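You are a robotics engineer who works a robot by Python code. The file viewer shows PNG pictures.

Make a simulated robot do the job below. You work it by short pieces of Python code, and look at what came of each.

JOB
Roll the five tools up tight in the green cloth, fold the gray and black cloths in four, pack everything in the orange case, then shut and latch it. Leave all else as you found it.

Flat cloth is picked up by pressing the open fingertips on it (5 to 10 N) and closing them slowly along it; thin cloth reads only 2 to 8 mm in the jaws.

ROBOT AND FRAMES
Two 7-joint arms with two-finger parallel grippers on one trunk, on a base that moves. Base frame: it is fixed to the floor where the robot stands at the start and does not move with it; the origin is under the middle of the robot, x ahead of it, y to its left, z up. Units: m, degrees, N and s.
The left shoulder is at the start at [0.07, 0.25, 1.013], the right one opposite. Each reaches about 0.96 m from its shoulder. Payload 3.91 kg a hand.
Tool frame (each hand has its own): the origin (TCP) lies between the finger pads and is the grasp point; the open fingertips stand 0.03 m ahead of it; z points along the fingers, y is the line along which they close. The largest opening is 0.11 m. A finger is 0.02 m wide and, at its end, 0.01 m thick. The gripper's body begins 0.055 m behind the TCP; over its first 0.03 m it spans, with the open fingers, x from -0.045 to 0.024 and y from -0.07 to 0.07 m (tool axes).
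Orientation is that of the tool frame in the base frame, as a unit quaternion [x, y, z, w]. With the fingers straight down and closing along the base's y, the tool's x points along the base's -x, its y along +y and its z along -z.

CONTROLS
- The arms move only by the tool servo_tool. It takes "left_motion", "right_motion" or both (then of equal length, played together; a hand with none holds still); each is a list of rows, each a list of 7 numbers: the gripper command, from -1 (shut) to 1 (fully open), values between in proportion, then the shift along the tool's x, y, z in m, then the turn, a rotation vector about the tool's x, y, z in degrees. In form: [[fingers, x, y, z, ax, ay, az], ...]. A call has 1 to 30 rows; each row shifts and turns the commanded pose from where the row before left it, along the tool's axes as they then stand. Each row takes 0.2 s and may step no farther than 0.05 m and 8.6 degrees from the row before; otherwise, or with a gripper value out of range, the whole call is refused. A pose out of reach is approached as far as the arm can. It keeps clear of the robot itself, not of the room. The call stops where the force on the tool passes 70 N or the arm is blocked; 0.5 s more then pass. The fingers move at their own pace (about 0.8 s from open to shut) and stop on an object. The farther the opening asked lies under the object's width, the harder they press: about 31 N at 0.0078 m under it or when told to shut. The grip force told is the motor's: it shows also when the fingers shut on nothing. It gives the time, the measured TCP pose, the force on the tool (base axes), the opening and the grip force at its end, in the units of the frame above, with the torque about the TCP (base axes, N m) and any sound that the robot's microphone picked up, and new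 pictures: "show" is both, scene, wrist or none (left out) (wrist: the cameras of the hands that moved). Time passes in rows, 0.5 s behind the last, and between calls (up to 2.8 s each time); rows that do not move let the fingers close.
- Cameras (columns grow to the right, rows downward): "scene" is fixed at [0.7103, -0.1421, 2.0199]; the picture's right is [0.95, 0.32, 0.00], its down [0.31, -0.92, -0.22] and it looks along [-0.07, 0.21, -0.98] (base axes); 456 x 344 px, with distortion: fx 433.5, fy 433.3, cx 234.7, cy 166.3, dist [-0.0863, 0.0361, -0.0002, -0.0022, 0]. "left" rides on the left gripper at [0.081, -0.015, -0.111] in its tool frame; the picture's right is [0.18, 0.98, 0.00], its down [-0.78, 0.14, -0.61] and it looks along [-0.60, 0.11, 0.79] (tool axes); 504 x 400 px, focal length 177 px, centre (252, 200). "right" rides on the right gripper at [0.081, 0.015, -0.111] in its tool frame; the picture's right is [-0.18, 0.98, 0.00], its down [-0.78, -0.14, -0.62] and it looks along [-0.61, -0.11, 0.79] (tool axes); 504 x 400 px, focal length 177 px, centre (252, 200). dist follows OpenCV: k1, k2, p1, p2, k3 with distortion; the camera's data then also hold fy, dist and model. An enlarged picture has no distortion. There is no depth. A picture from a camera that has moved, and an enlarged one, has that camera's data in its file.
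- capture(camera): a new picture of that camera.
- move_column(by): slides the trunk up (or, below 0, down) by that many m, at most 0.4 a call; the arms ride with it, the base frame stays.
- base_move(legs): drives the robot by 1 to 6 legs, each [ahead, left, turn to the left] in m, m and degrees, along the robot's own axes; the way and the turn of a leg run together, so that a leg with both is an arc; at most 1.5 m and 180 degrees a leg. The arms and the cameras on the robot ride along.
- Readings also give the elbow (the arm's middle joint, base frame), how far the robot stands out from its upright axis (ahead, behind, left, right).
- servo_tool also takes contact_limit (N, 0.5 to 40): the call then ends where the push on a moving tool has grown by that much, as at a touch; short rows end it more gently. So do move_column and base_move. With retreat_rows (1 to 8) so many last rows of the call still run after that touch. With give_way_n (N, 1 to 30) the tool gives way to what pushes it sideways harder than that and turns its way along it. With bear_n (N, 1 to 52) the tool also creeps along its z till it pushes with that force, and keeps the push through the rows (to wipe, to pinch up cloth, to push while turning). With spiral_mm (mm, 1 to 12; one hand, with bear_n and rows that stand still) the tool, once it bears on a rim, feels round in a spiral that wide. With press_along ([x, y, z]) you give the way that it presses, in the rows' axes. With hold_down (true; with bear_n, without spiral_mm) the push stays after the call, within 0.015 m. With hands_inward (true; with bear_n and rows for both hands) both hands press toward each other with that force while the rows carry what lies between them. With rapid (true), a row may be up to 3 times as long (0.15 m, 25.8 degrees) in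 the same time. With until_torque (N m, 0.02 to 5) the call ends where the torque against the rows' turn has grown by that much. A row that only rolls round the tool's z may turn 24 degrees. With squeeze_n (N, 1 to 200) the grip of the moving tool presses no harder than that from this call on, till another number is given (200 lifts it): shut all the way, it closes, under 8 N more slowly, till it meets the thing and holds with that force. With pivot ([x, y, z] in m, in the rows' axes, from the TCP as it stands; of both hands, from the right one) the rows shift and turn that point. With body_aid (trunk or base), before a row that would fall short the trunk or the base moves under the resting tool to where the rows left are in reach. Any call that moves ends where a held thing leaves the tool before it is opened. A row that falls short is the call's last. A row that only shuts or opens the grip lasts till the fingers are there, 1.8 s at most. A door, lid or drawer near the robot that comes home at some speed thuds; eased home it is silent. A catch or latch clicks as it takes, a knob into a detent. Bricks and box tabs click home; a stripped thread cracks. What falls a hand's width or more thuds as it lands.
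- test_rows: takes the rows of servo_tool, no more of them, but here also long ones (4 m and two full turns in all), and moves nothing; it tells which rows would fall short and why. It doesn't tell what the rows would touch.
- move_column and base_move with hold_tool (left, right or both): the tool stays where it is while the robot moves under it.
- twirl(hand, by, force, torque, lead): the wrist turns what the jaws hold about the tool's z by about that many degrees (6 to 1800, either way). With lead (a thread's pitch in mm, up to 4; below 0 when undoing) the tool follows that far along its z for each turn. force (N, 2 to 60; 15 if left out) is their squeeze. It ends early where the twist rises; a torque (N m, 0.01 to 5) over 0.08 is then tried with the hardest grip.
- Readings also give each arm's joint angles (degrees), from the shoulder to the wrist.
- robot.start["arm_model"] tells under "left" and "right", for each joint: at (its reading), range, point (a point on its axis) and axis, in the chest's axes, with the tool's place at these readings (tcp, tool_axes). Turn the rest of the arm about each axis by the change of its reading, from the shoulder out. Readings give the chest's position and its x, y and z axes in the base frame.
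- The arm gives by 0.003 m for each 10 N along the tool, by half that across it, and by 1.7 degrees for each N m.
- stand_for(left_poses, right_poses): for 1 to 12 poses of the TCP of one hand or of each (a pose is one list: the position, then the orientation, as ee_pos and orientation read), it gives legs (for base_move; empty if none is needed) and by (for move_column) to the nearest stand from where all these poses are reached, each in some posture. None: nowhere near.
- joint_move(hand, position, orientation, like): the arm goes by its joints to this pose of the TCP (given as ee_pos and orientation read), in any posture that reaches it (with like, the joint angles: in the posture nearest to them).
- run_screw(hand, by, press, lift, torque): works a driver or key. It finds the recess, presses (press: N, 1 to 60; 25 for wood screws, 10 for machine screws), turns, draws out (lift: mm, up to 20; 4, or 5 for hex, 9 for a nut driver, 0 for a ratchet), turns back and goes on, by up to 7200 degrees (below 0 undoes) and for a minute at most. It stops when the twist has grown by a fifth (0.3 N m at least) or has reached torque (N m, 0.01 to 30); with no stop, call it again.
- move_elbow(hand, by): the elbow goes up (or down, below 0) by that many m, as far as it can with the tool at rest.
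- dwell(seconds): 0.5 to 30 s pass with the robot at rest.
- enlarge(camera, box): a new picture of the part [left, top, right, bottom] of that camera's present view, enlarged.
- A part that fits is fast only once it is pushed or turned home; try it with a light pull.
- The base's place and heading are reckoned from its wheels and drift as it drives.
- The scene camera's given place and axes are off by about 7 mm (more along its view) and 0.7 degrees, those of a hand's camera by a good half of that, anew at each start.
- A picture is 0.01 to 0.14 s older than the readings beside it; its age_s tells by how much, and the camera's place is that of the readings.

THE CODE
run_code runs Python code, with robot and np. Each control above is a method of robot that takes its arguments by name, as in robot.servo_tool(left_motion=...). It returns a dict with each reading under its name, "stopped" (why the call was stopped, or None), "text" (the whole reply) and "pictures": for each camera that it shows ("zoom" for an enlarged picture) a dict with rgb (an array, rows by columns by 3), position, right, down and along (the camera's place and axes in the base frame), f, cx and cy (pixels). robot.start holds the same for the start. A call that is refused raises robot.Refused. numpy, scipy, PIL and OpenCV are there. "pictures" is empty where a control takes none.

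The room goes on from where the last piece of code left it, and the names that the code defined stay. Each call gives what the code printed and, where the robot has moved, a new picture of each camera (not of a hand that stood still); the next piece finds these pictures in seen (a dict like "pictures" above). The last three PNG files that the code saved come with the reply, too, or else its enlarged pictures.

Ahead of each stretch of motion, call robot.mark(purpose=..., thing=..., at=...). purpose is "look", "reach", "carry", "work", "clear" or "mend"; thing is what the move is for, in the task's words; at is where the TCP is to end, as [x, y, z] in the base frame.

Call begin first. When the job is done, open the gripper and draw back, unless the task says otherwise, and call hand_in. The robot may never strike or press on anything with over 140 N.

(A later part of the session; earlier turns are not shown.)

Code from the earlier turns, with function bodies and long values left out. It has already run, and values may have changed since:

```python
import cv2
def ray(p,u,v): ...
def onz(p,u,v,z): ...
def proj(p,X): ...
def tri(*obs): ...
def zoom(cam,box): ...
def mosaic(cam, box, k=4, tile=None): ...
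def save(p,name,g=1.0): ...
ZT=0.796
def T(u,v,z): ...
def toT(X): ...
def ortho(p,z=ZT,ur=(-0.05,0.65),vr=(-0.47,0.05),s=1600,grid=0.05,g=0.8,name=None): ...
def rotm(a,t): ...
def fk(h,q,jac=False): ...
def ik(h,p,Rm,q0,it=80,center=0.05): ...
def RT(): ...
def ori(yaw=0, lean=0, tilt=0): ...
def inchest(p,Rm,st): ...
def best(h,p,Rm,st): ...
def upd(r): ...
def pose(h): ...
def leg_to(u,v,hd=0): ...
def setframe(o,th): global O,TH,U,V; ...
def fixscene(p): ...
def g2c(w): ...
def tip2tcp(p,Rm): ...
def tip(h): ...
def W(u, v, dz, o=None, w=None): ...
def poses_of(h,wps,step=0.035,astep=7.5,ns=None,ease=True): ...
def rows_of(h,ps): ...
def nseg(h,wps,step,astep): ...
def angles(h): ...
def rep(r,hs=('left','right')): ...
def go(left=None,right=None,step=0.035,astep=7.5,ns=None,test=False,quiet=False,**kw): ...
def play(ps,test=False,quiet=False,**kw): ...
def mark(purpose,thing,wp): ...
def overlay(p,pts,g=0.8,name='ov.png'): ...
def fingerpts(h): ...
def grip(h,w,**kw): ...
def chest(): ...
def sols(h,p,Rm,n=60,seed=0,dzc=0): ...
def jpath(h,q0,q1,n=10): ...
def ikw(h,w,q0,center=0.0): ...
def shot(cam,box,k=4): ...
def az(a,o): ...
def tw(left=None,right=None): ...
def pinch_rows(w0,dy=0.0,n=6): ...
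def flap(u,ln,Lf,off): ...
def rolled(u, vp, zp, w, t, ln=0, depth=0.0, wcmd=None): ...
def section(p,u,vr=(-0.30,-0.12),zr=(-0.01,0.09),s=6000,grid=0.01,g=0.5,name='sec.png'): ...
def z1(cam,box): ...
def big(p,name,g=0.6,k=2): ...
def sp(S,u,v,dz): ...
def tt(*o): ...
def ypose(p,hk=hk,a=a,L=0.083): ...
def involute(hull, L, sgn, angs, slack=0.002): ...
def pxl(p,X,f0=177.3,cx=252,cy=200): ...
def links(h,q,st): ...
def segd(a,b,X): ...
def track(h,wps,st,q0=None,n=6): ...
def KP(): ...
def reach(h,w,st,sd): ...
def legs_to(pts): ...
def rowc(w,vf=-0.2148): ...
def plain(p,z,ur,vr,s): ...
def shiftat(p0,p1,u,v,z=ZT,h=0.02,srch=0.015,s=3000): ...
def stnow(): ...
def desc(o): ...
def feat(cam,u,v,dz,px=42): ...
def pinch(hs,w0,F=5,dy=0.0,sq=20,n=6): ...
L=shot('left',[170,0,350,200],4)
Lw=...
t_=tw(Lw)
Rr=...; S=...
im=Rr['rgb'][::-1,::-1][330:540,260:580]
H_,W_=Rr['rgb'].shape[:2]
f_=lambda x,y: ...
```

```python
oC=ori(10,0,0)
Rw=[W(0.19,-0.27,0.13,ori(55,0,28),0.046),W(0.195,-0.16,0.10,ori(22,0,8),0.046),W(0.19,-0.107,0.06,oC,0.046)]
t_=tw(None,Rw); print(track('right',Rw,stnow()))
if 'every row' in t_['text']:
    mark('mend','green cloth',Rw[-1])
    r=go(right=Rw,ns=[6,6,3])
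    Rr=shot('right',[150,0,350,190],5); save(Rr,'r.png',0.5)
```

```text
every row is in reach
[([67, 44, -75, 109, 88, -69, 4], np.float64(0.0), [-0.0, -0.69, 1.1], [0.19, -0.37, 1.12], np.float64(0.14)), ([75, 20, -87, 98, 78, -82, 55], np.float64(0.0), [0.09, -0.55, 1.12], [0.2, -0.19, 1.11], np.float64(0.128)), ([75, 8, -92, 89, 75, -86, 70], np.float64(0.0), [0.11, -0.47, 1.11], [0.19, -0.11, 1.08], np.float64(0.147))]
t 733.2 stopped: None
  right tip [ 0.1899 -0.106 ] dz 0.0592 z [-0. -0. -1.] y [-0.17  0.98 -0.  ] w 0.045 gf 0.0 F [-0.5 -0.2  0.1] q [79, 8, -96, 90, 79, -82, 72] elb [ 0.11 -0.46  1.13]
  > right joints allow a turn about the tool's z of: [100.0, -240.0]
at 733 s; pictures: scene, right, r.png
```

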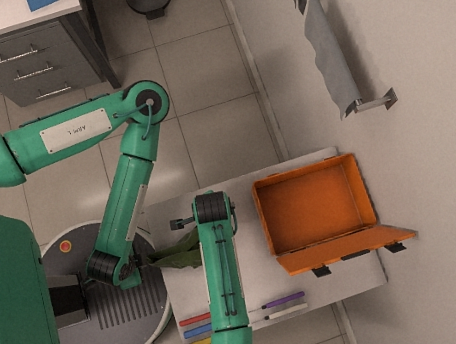

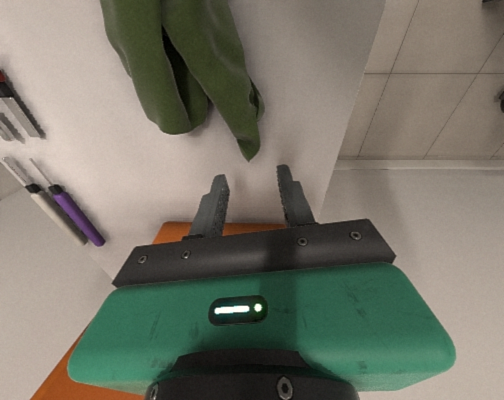

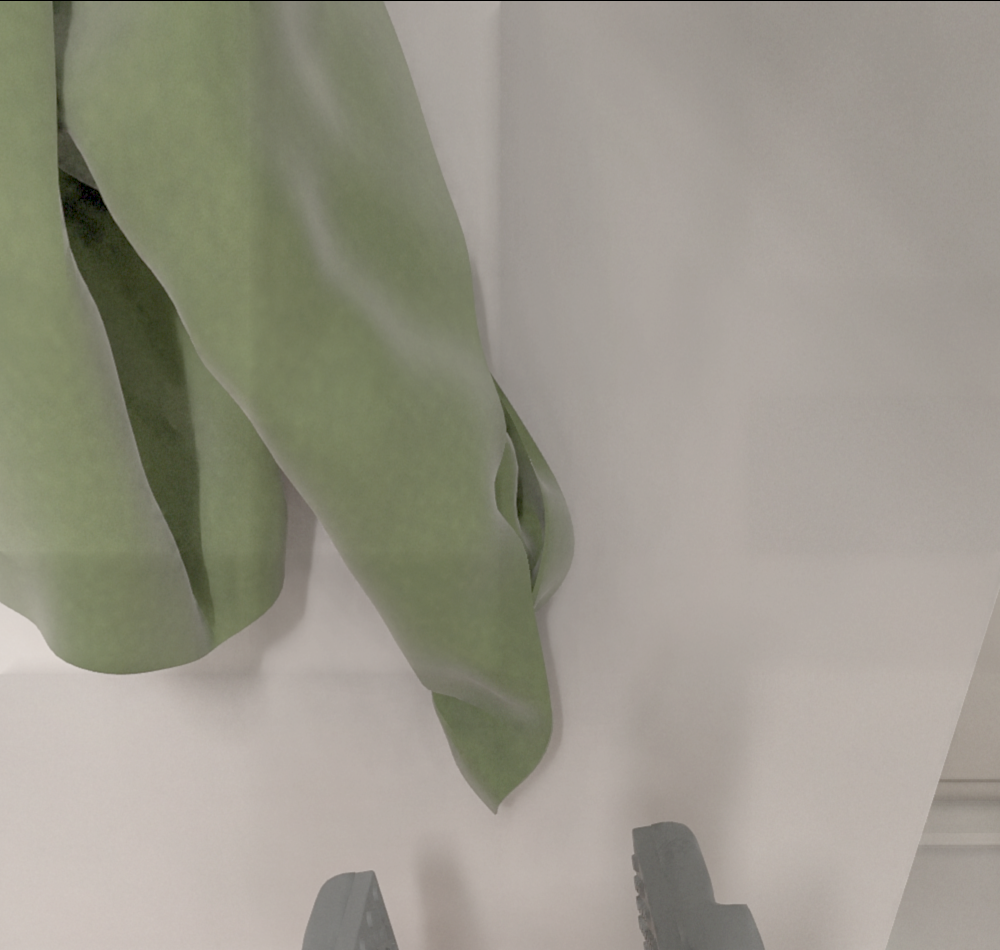

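```python
Rw=[W(0.182,-0.1075,0.025,oC,0.044),W(0.181,-0.1075,0.0022,oC,0.042),W(0.181,-0.1075,0.0022,oC,0.0)]
r=go(right=Rw,ns=[2,2,6],squeeze_n=20)
Lw=[W(-0.03,-0.19,0.05,ori(10,10,0),0.0)]; Rw=[W(0.195,-0.08,0.05,ori(20,0,0),0.0)]
r=go(left=Lw,right=Rw,ns=[4],quiet=True)
Lw=[W(-0.03,-0.27,0.05,ori(20,10,0),0.0)]; Rw=[W(0.225,-0.025,0.05,ori(30,0,0),0.0)]
t_=tw(Lw,Rw)
if 'every row' in t_['text']:
    r=go(left=Lw,right=Rw,ns=[12],contact_limit=5)
S=shot('scene',[150,170,260,310],5); ortho(S,z=ZT+0.03,ur=(-0.06,0.26),vr=(-0.33,0.02),s=3000,grid=0.02,g=0.45,name='s.png')
```

```text
t 738.5 stopped: None
  right tip [ 0.1823 -0.108 ] dz 0.0028 z [ 0. -0. -1.] y [-0.17  0.98 -0.  ] w 0.0021 gf 18.7 F [-0.2  0.5 -0.2] q [75, 8, -100, 88, 74, -78, 72] elb [ 0.11 -0.46  1.1 ]
  > right joints allow a turn about the tool's z of: [130.0, -240.0]
every row is in reach
t 741.3 stopped: stopped in row 3 (left hand): the force on the tool changed by as much as was asked; the commanded pose now lies on the row's line, as far along as the tool got
  left tip [-0.0243 -0.195 ] dz 0.0509 z [ 0.2   0.02 -0.98] y [-0.19  0.98 -0.02] w 0.0018 gf 30.8 F [4.3 2.7 0.4] q [74, 9, -106, 128, -122, 93, -45] elb [0.12 0.12 1.1 ]
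  right tip [ 0.1937 -0.0779] dz 0.0485 z [-0.01 -0.01 -1.  ] y [-0.37  0.93 -0.  ] w 0.0021 gf 19.5 F [-5.8 -2.7 -0.6] q [78, 4, -97, 85, 79, -81, 59] elb [ 0.11 -0.43  1.13]
  > left joints allow a turn about the tool's z of: [150.0, -230.0]
  > right joints allow a turn about the tool's z of: [130.0, -230.0]
  > stopped in row 3 (left hand): the force on the tool changed by as much as was asked; the commanded pose now lies on the row's line, as far along as the tool got
at 741 s; pictures: scene, right, left, s.png
```

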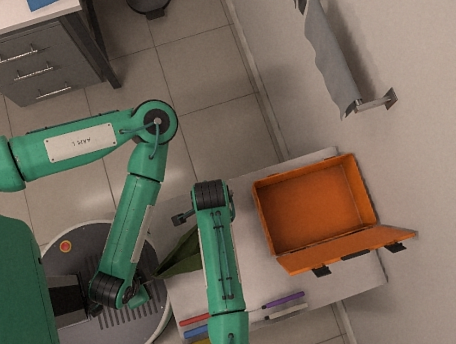

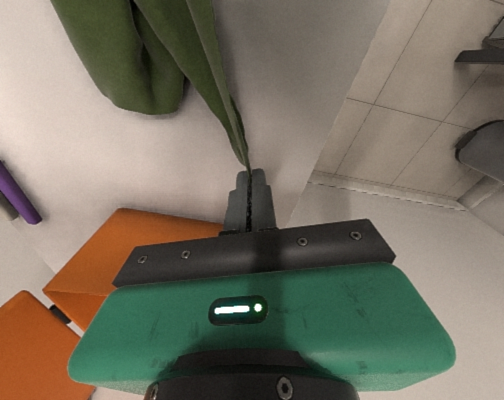

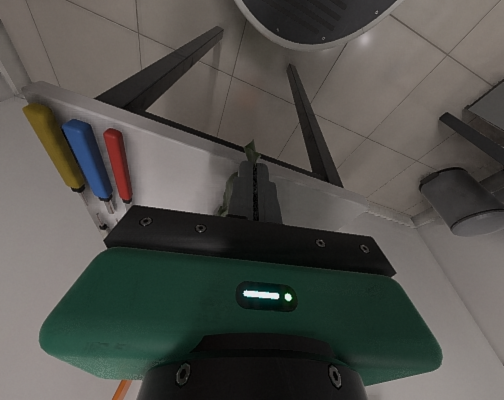

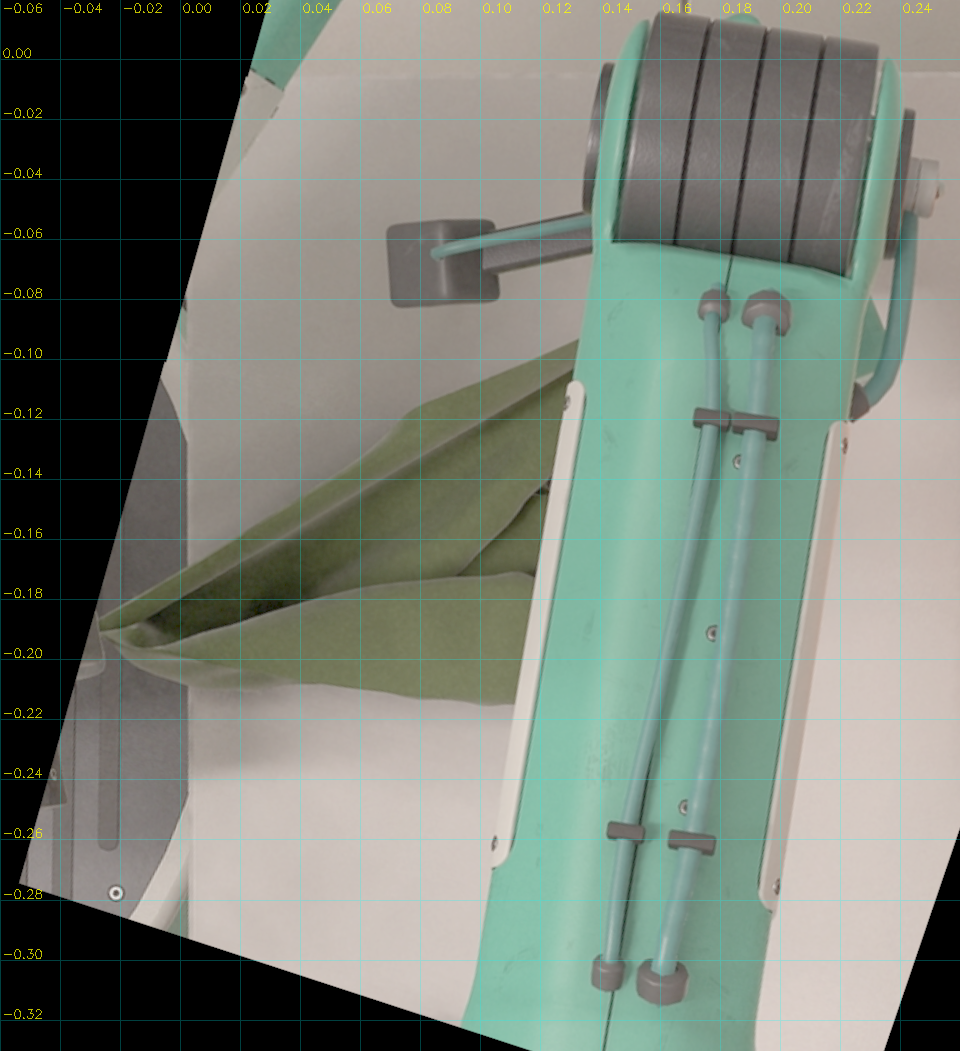

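```python
oN=ori(0,12,0); oF=ori(0,6,0)
Lw=[W(0.0,-0.20,0.14,ori(5,10,0),0.0),W(0.03,-0.26,0.30,oN,0.0)]
Rw=[W(0.23,-0.14,0.135,ori(10,4,0),0.0),W(0.262,-0.26,0.292,oF,0.0)]
t_=tw(Lw,Rw); print(track('right',Rw,stnow()))
if 'every row' in t_['text']:
    mark('mend','green cloth',W(0.262,-0.03,0.03,oF))
    r=go(left=Lw,right=Rw,ns=[4,6])
    L=shot('left',[120,0,380,230],3); Rr=shot('right',[120,0,380,230],3); save(np.hstack([cv2.resize(L['rgb'],(780,690)),cv2.resize(Rr['rgb'],(780,690))]),'a.png',0.5)
```

```text
every row is in reach
[([84, 13, -92, 91, 80, -86, 68], np.float64(0.0), [0.11, -0.5, 1.17], [0.21, -0.14, 1.15], np.float64(0.13)), ([99, 27, -88, 96, 93, -93, 67], np.float64(0.0), [0.08, -0.59, 1.27], [0.24, -0.26, 1.31], np.float64(0.206))]
t 744.6 stopped: None
  left tip [ 0.0295 -0.2605] dz 0.2992 z [ 0.2  -0.01 -0.98] y [ 0.    1.   -0.01] w 0.0018 gf 30.5 F [-1.3 -0.2 -0.2] q [100, 4, -81, 118, -88, 99, -65] elb [0.13 0.08 1.28]
  right tip [ 0.2628 -0.2619] dz 0.2917 z [ 0.11  0.01 -0.99] y [-0.    1.    0.01] w 0.0021 gf 18.7 F [-0.5  0.3 -0.4] q [97, 28, -84, 97, 91, -95, 68] elb [ 0.08 -0.6   1.26]
  > left joints allow a turn about the tool's z of: [100.0, -240.0]
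  > right joints allow a turn about the tool's z of: [100.0, -230.0]
at 749 s; pictures: scene, right, left, a.png
```

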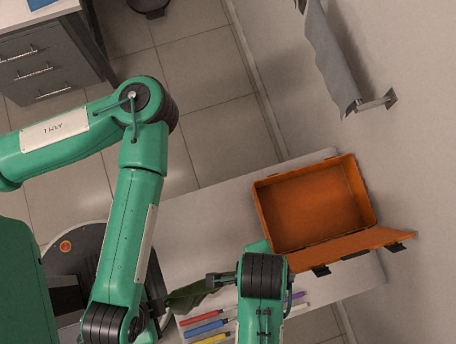

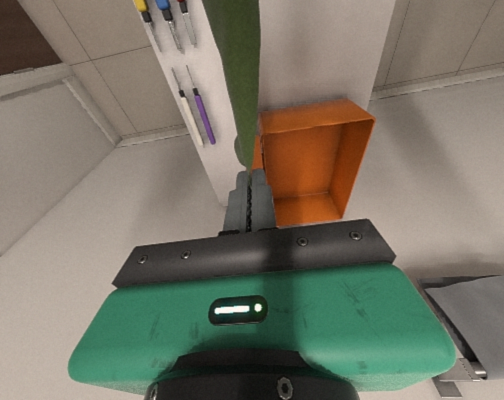

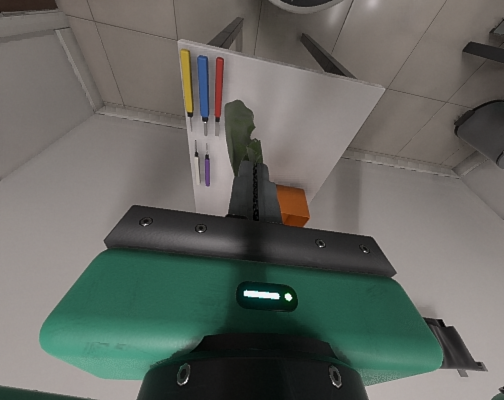

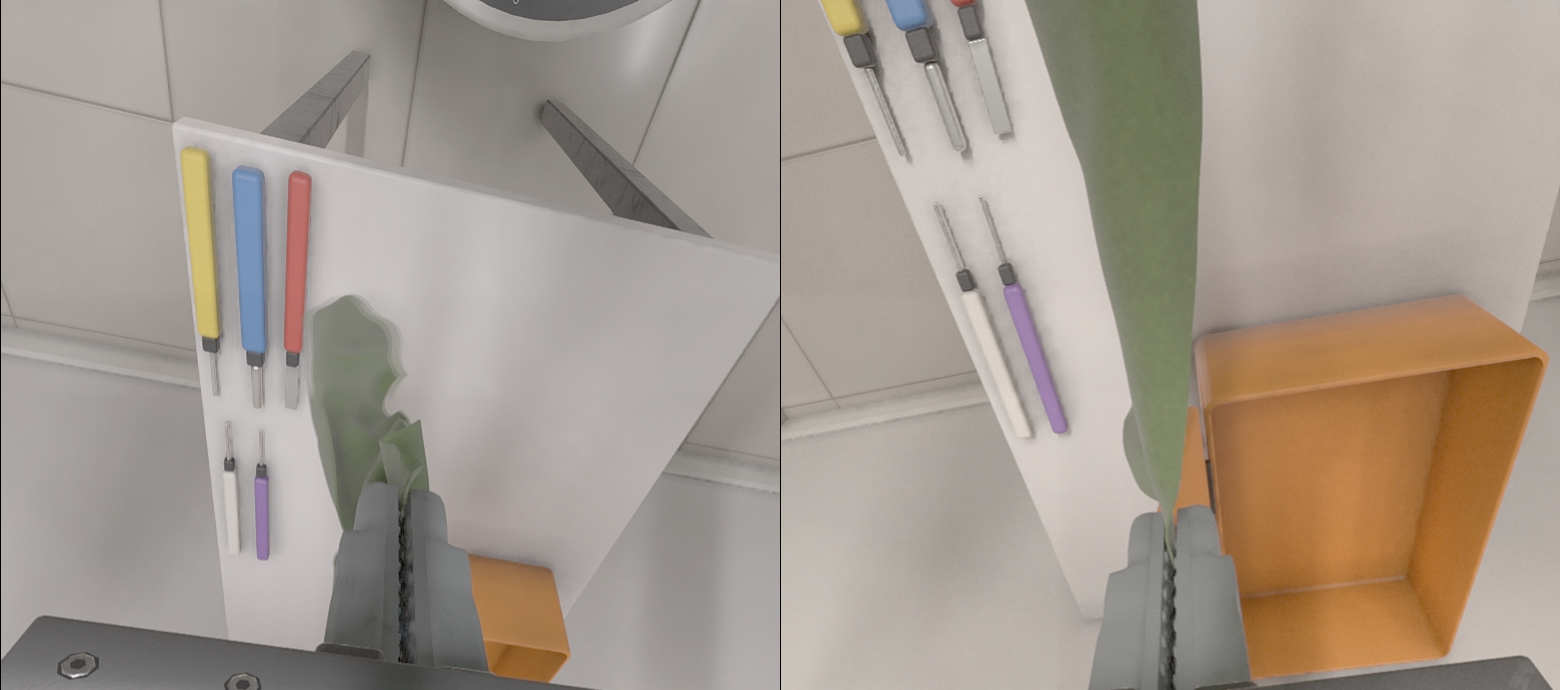

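```python
Lw=[W(0.03,-0.25,0.21,oN,0.0),W(0.03,-0.16,0.11,oN,0.0),W(0.03,-0.03,0.05,oN,0.0)]
Rw=[W(0.262,-0.25,0.202,oF,0.0),W(0.262,-0.16,0.102,ori(0,10,0),0.0),W(0.262,-0.03,0.042,ori(0,12,0),0.0)]
t_=tw(Lw,Rw); print(track('right',Rw,stnow()))
if 'every row' in t_['text']:
    r=go(left=Lw,right=Rw,ns=[4,5,6])
    L=shot('left',[0,60,300,260],3); Rr=shot('right',[0,0,300,230],3); save(L,'l.png',0.5); save(Rr,'r.png',0.5)
    S=shot('scene',[150,170,260,310],5); ortho(S,z=ZT+0.01,ur=(-0.03,0.30),vr=(-0.33,0.02),s=3000,grid=0.02,g=0.45,name='s.png')
```

```text
every row is in reach
[([90, 27, -89, 97, 84, -89, 69], np.float64(0.0), [0.09, -0.59, 1.21], [0.24, -0.25, 1.22], np.float64(0.127)), ([79, 15, -91, 90, 70, -84, 75], np.float64(0.0), [0.11, -0.51, 1.14], [0.22, -0.16, 1.11], np.float64(0.113)), ([70, -4, -88, 72, 59, -84, 76], np.float64(0.0), [0.1, -0.38, 1.08], [0.22, -0.03, 1.05], np.float64(0.158))]
t 753.2 stopped: None
  left tip [ 0.0311 -0.0281] dz 0.0503 z [ 0.21  0.   -0.98] y [-0.  1.  0.] w 0.0018 gf 31.1 F [-1.1 -0.2 -0.1] q [82, 40, -114, 139, -129, 80, -73] elb [0.05 0.32 1.16]
  right tip [ 0.2622 -0.028 ] dz 0.0422 z [ 0.21  0.   -0.98] y [-0.  1.  0.] w 0.0021 gf 18.8 F [-0.3  0.1 -0.4] q [77, -4, -97, 73, 68, -78, 79] elb [ 0.11 -0.38  1.12]
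  > left joints allow a turn about the tool's z of: [120.0, -280.0]
  > right joints allow a turn about the tool's z of: [120.0, -250.0]
at 753 s; pictures: scene, right, left, l.png, r.png, s.png
```

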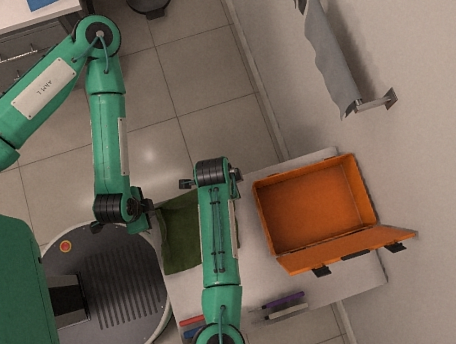

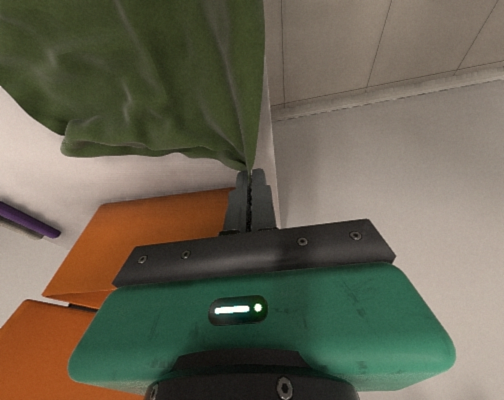

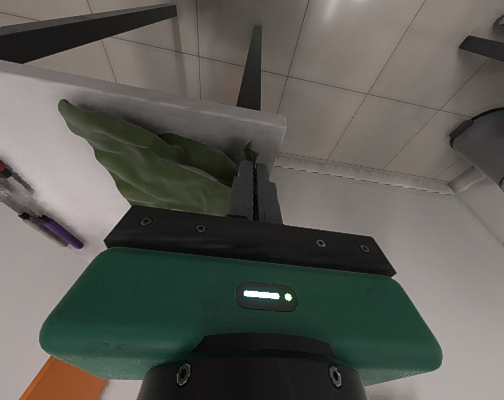

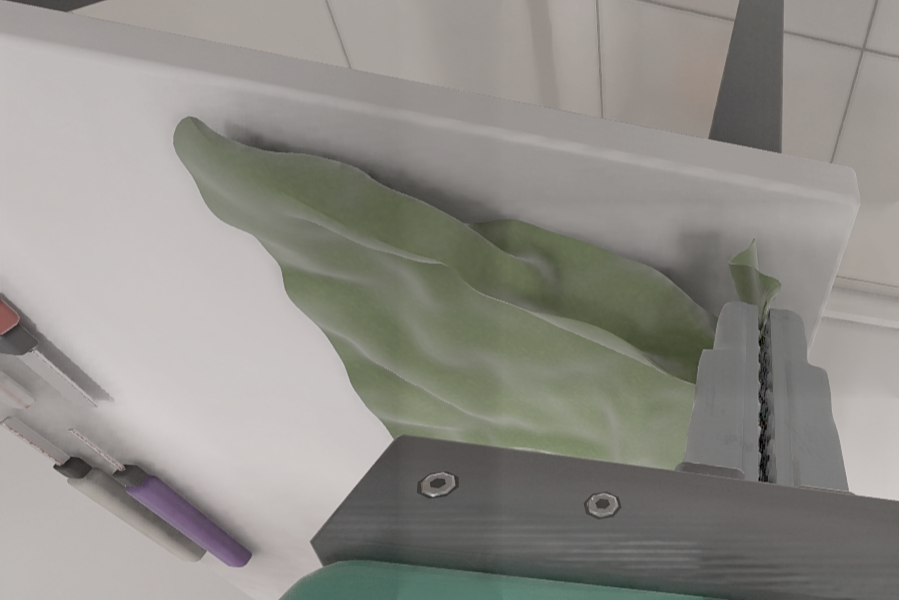

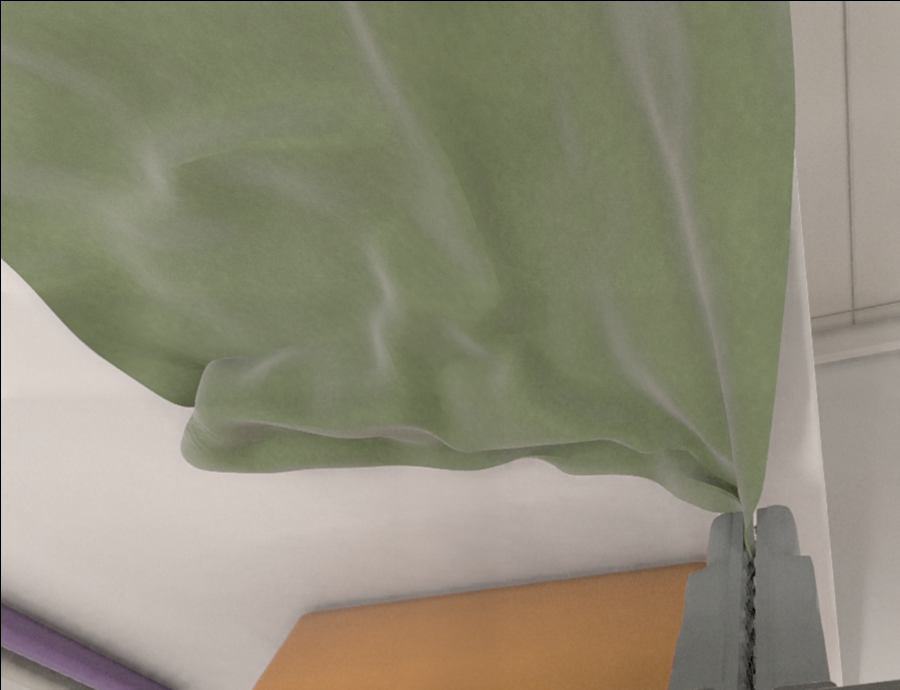

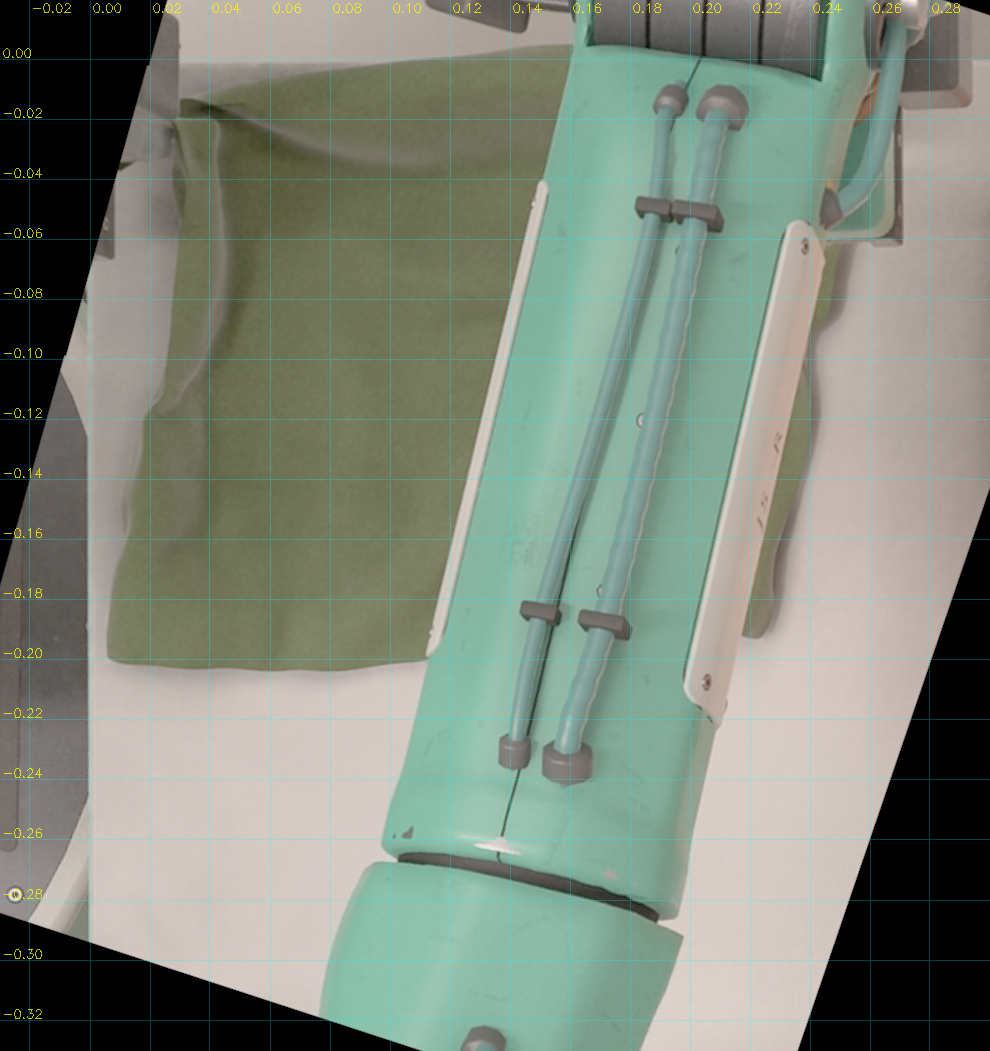

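```python
oF=ori(0,12,0)
Lw=[W(0.028,-0.03,0.15,oN,0.0),W(0.025,-0.05,0.25,oN,0.0),W(0.02,-0.09,0.19,oN,0.0),W(0.015,-0.18,0.09,oN,0.0),W(0.012,-0.285,0.03,oN,0.0)]
Rw=[W(0.262,-0.03,0.142,oF,0.0),W(0.262,-0.05,0.242,oF,0.0),W(0.257,-0.09,0.182,oF,0.0),W(0.252,-0.18,0.082,oF,0.0),W(0.249,-0.285,0.012,oF,0.0)]
t_=tw(Lw,Rw); print(track('right',Rw,stnow()))
if 'every row' in t_['text']:
    mark('mend','green cloth',Rw[-1])
    r=go(left=Lw,right=Rw,ns=[4,5,4,5,5])
    Rr=shot('right',[200,0,500,230],3); save(Rr,'r.png',0.5)
    S=shot('scene',[150,170,270,310],5); ortho(S,z=ZT+0.01,ur=(-0.05,0.30),vr=(-0.33,0.02),s=3000,grid=0.02,g=0.45,name='s.png')
```

```text
every row is in reach
[([83, -3, -90, 77, 71, -86, 79], np.float64(0.0), [0.12, -0.39, 1.16], [0.22, -0.03, 1.15], np.float64(0.155)), ([94, 0, -89, 80, 82, -90, 78], np.float64(0.0), [0.12, -0.41, 1.24], [0.22, -0.05, 1.25], np.float64(0.194)), ([88, 6, -91, 87, 77, -87, 80], np.float64(0.0), [0.12, -0.45, 1.2], [0.21, -0.09, 1.19], np.float64(0.158)), ([76, 18, -91, 95, 65, -83, 77], np.float64(0.0), [0.1, -0.53, 1.12], [0.21, -0.18, 1.09], np.float64(0.121)), ([65, 31, -86, 99, 57, -80, 68], np.float64(0.0), [0.04, -0.61, 1.07], [0.2, -0.28, 1.02], np.float64(0.098))]
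t 758.4 stopped: None
  left tip [ 0.012  -0.2859] dz 0.0297 z [ 0.2  -0.   -0.98] y [ 0.  1. -0.] w 0.0018 gf 30.6 F [-1.1 -0.3 -0.2] q [80, -3, -110, 112, -117, 82, -59] elb [0.12 0.04 1.13]
  right tip [ 0.2493 -0.2859] dz 0.0120 z [ 0.21 -0.   -0.98] y [-0.  1. -0.] w 0.0021 gf 18.7 F [-0.4  0.1  0.1] q [75, 31, -99, 100, 62, -72, 73] elb [ 0.06 -0.61  1.12]
  > left joints allow a turn about the tool's z of: [120.0, -260.0]
  > right joints allow a turn about the tool's z of: [140.0, -250.0]
at 758 s; pictures: scene, right, left, r.png, s.png
```

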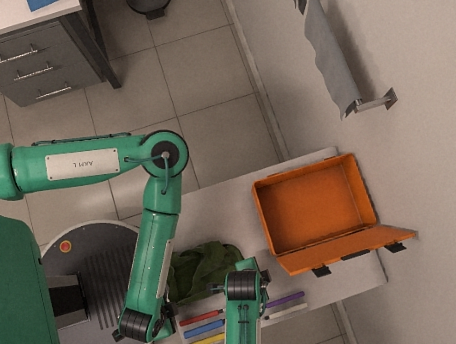

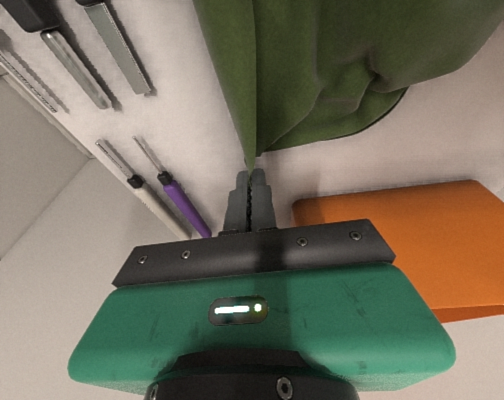

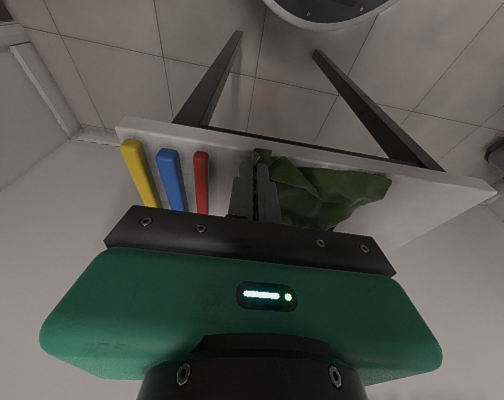

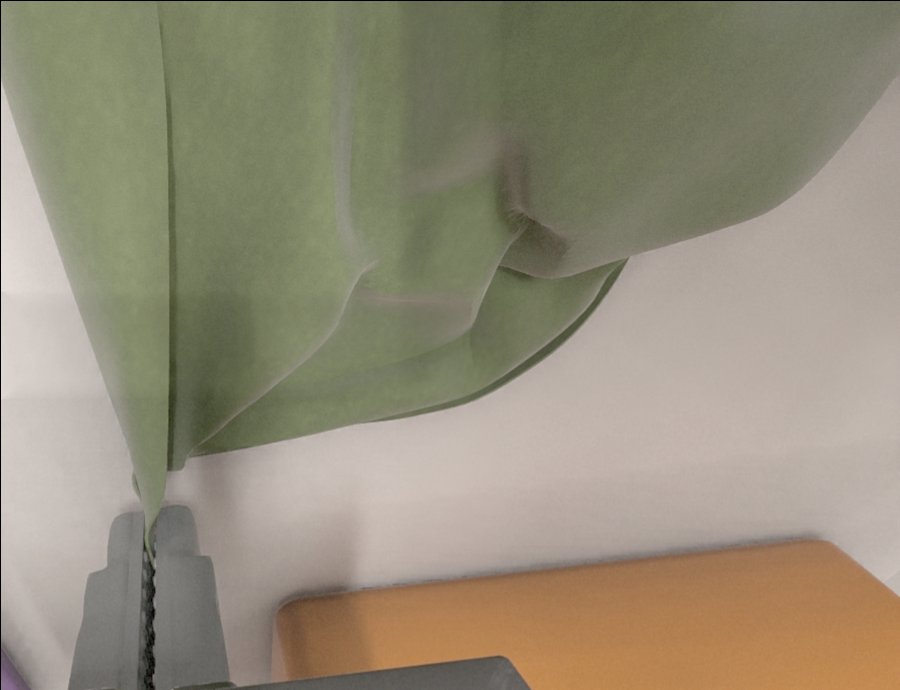

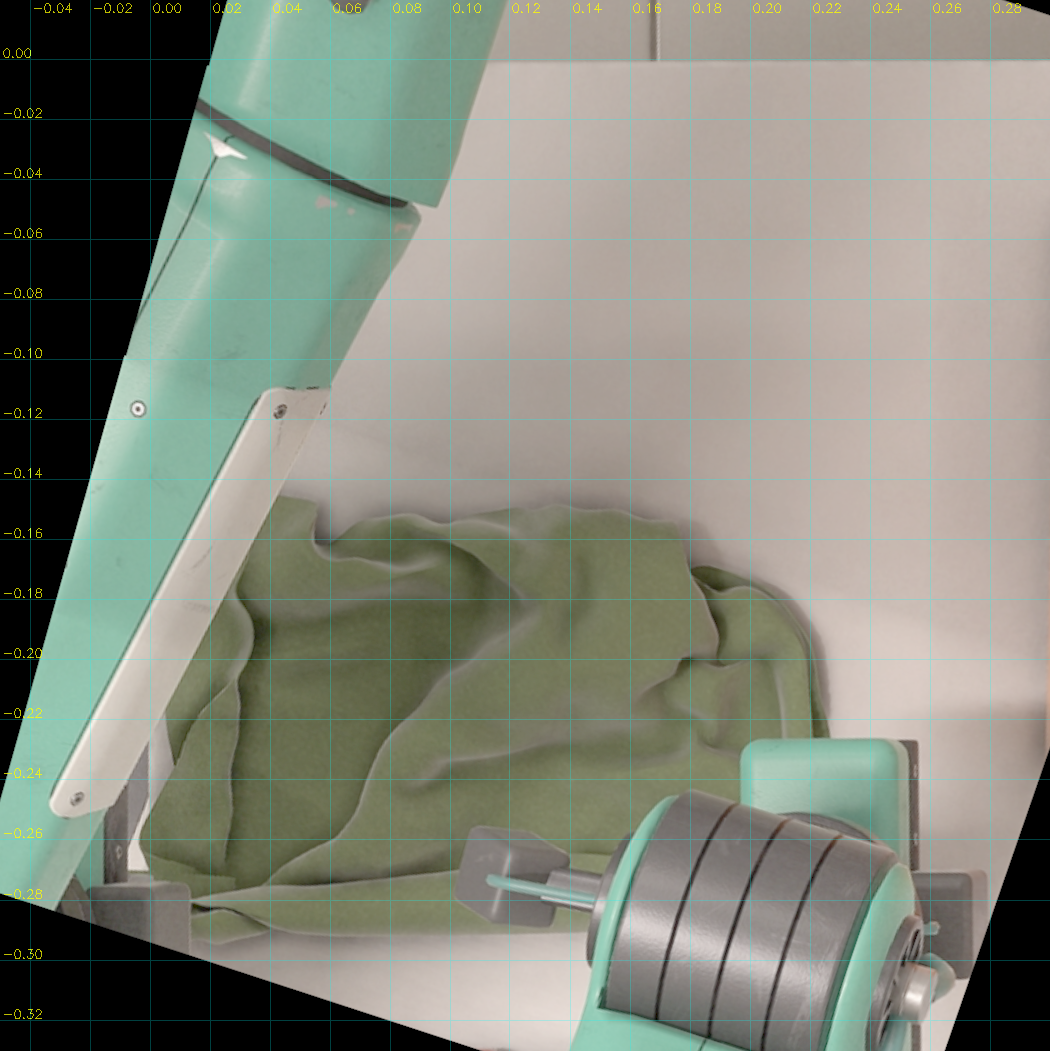

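```python
Rw=[W(0.249,-0.286,0.012,oF,0.025),W(0.255,-0.30,0.06,oF,0.035),W(0.25,-0.37,0.13,ori(0,5,15),0.035)]
mark('mend','green cloth',Rw[-1])
r=go(right=Rw,ns=[1,2,3])
S=shot('scene',[160,220,265,310],6); ortho(S,z=ZT+0.01,ur=(-0.03,0.29),vr=(-0.32,-0.11),s=4500,grid=0.02,g=0.42,name='s.png')
Rr=shot('right',[240,0,440,160],6); save(Rr,'r.png',0.45)
L=shot('left',[240,135,400,240],6); save(L,'l.png',0.42)
```

```text
t 760.1 stopped: None
  right tip [ 0.2488 -0.371 ] dz 0.1308 z [ 0.09  0.26 -0.96] y [0.   0.96 0.26] w 0.0351 gf 0.0 F [-0.1  0.3  0. ] q [80, 49, -88, 104, 88, -72, 53] elb [-0.01 -0.71  1.17]
  > right joints allow a turn about the tool's z of: [120.0, -220.0]
at 760 s; pictures: scene, right, s.png, r.png, l.png
```

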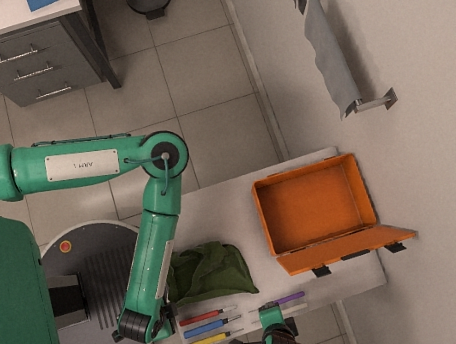

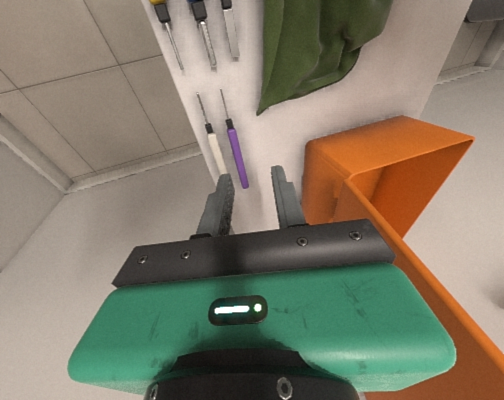

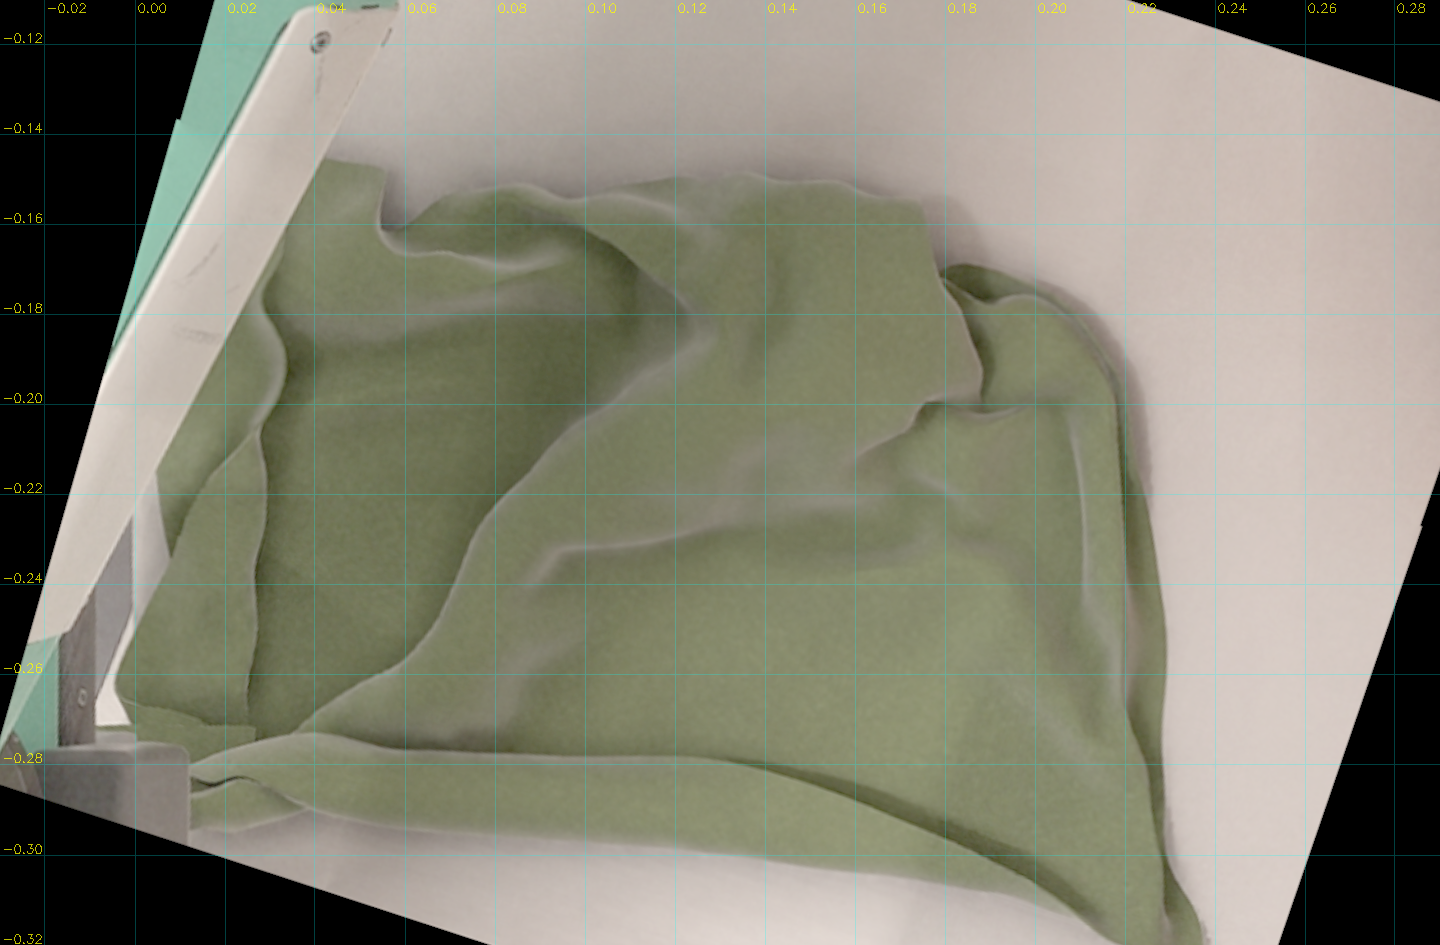

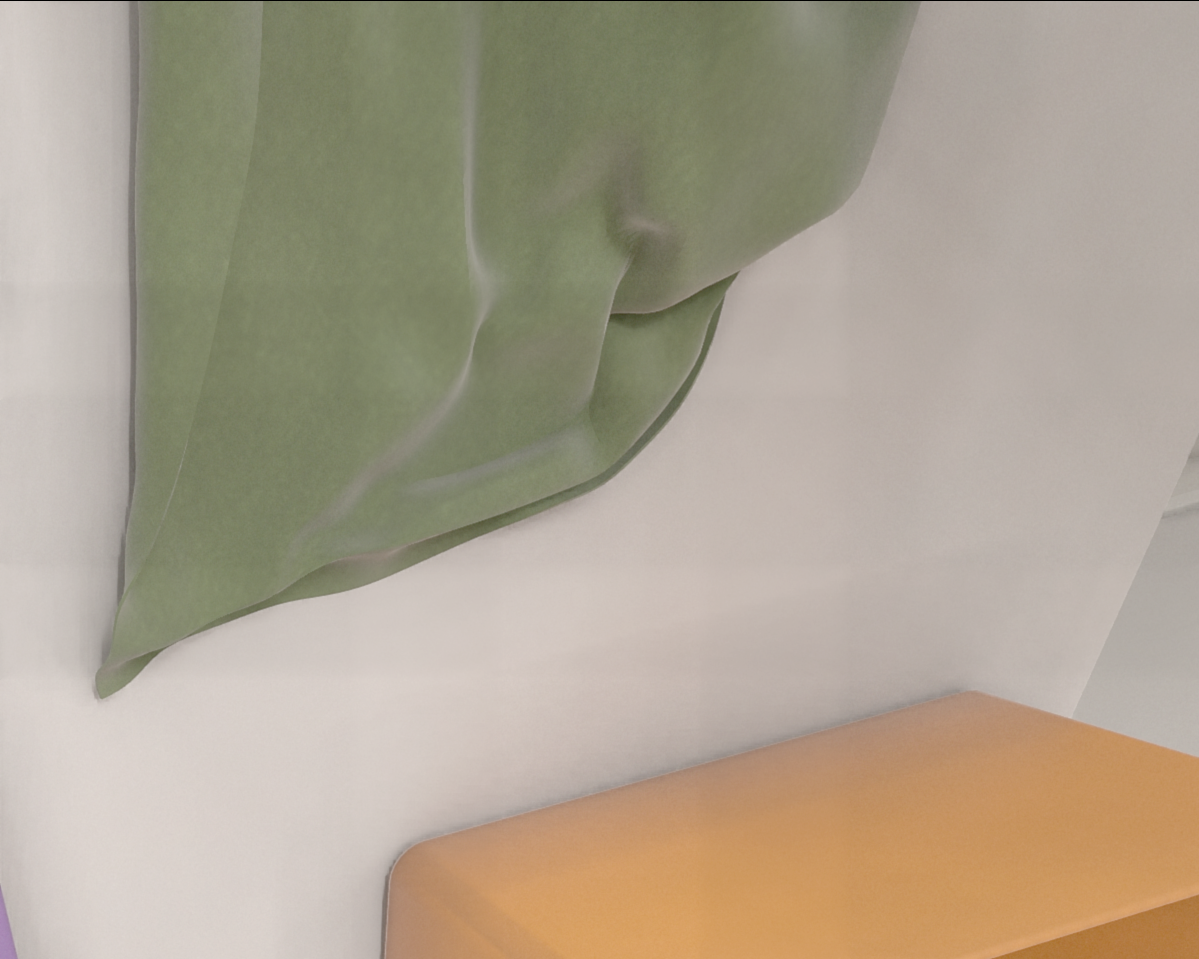

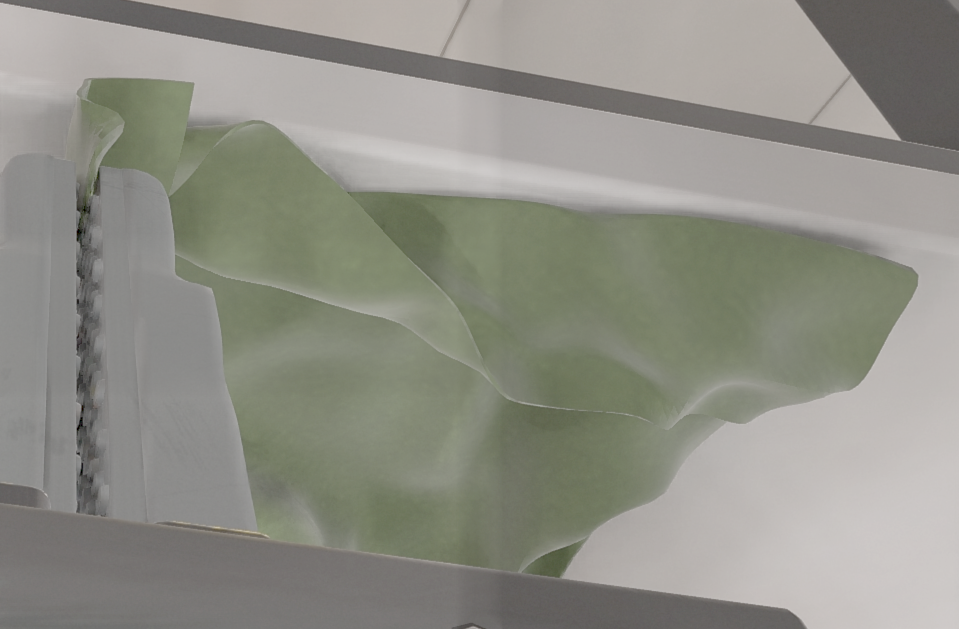

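```python
oV=ori(-90,0,-12)
Rw=[W(0.21,-0.27,0.13,ori(-25,3,5),0.035),W(0.17,-0.17,0.10,ori(-65,0,-5),0.035),W(0.155,-0.125,0.075,oV,0.05)]
t_=tw(None,Rw); print(track('right',Rw,stnow()))
if 'every row' in t_['text']:
    mark('mend','green cloth',Rw[-1])
    r=go(right=Rw,ns=[4,6,4])
    Rr=shot('right',[130,110,420,250],5); save(Rr['rgb'],'r.png',0.45)
```

```text
right hand would fall short: row 3 (row 3: the arm would meet the other arm; short by 0.031 m and 14.0 degrees; the last pose is in reach with the trunk moved by 0.05 m; with body_aid the robot looks for a place from which the rows are in reach)
[([79, 33, -87, 106, 80, -84, 96], np.float64(0.0), [0.06, -0.63, 1.15], [0.2, -0.29, 1.14], np.float64(0.107)), ([78, 15, -91, 99, 78, -93, 148], np.float64(0.0), [0.1, -0.51, 1.13], [0.17, -0.15, 1.12], np.float64(0.152)), ([66, 5, -82, 92, 65, -108, 172], np.float64(0.0026), [0.09, -0.44, 1.06], [0.16, -0.08, 1.09], np.float64(0.178))]
at 760 s; pictures: scene
```

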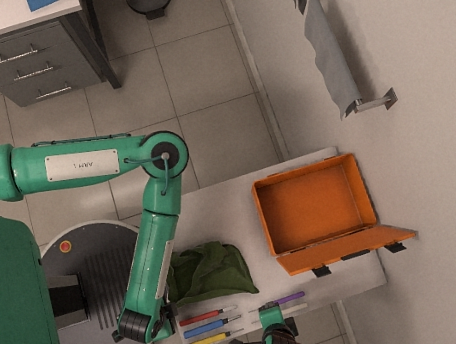

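```python
Rw=[W(0.22,-0.25,0.12,ori(0,0,0),0.032),W(0.185,-0.15,0.085,ori(0,-6,-8),0.032)]
t_=tw(None,Rw); print(track('right',Rw,stnow()))
if 'every row' in t_['text']:
    mark('mend','green cloth',Rw[-1])
    r=go(right=Rw,ns=[4,4])
    Rr=shot('right',[90,0,330,200],5); save(Rr['rgb'],'r.png',0.45)
```

```text
every row is in reach
[([82, 27, -91, 99, 82, -87, 71], np.float64(0.0), [0.08, -0.59, 1.16], [0.22, -0.25, 1.14], np.float64(0.092)), ([81, 9, -95, 88, 85, -92, 79], np.float64(0.0), [0.11, -0.47, 1.15], [0.21, -0.12, 1.1], np.float64(0.132))]
t 762.2 stopped: None
  right tip [ 0.1859 -0.15  ] dz 0.0842 z [-0.11 -0.14 -0.98] y [ 0.    0.99 -0.14] w 0.0321 gf 0.0 F [-0.   0.1 -0.3] q [82, 10, -97, 89, 87, -90, 79] elb [ 0.12 -0.47  1.16]
  > right joints allow a turn about the tool's z of: [90.0, -250.0]
at 762 s; pictures: scene, right, r.png
```

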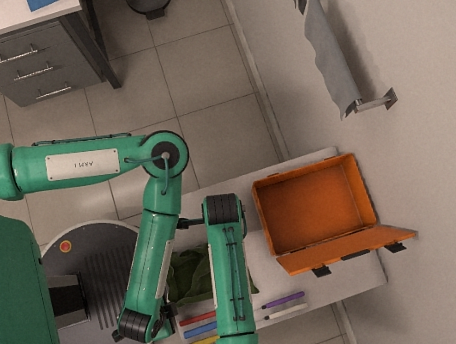

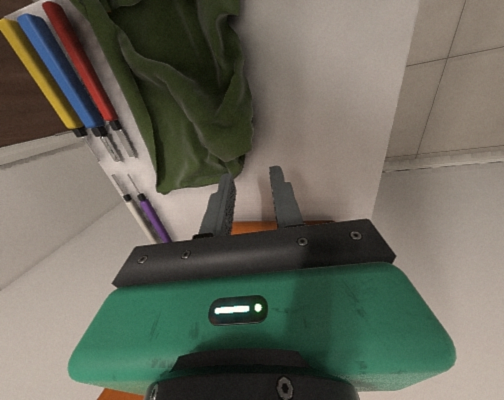

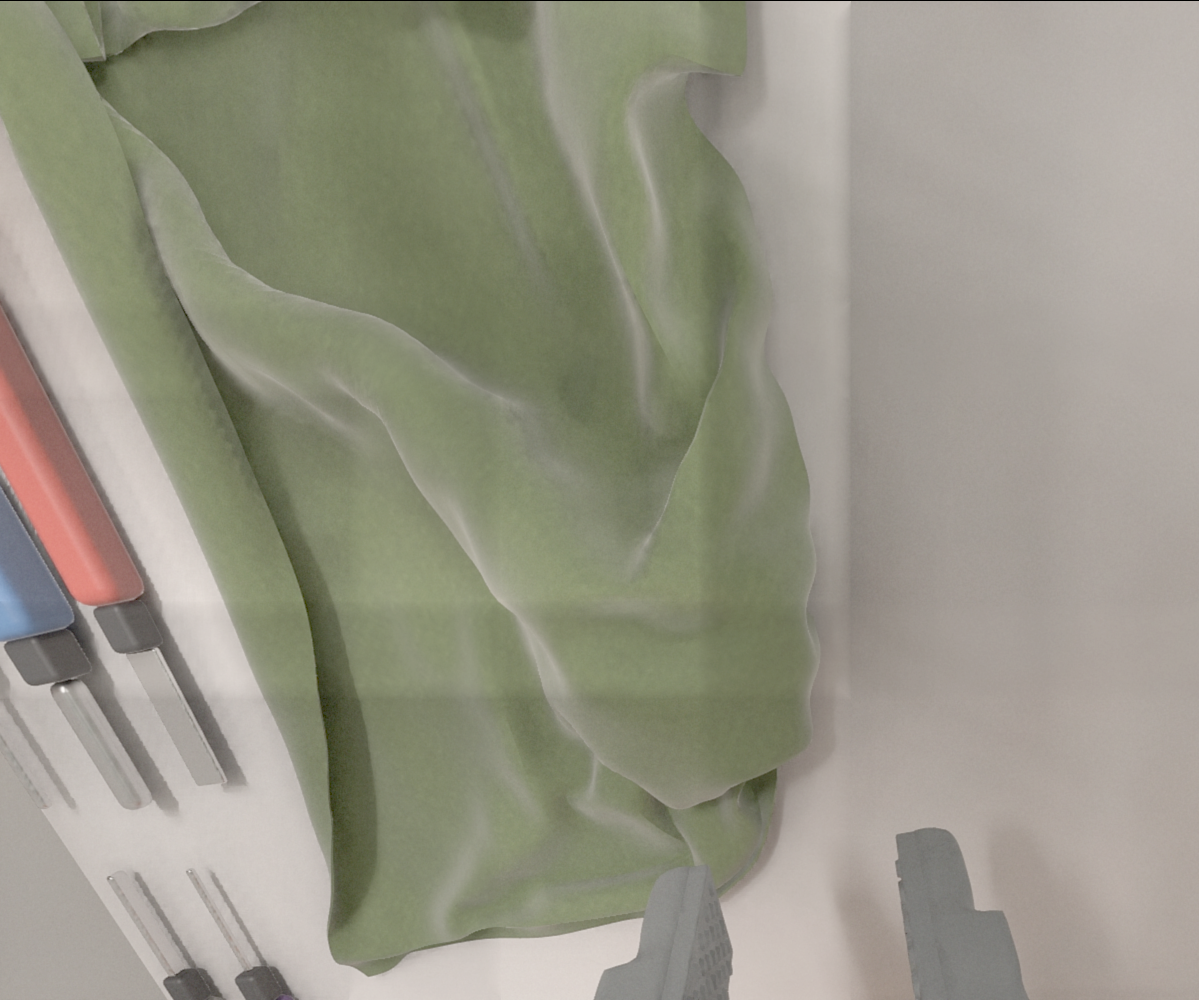

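```python
print(tt((Rr,680,808),sp(S,0.188,-0.195,0.01)))
print(tt((Rr,808,745),sp(S,0.1745,-0.155,0.01)))
print(tt((Rr,745,75),sp(S,0.056,-0.148,0.01)))
print(tt((Rr,690,70),sp(S,0.0545,-0.161,0.01)))
print(tt((Rr,595,760),sp(S,0.1755,-0.2,0.01)))
print(tt((Rr,632,572),sp(S,0.127,-0.186,0.01)))
```

```text
(array([ 0.1886, -0.195 ,  0.0216]), [0.0006, 0.0006])
(array([ 0.1749, -0.1565,  0.0328]), [0.0001, 0.0001])
(array([ 0.0583, -0.1495,  0.0067]), [0.0032, 0.0032])
(array([ 0.055 , -0.1614,  0.0007]), [0.0018, 0.0018])
(array([ 0.1728, -0.2025,  0.04  ]), [0.0037, 0.0037])
(array([ 0.1313, -0.1862,  0.0368]), [0.0028, 0.0028])
at 762 s; pictures: none, as the robot has not moved
```

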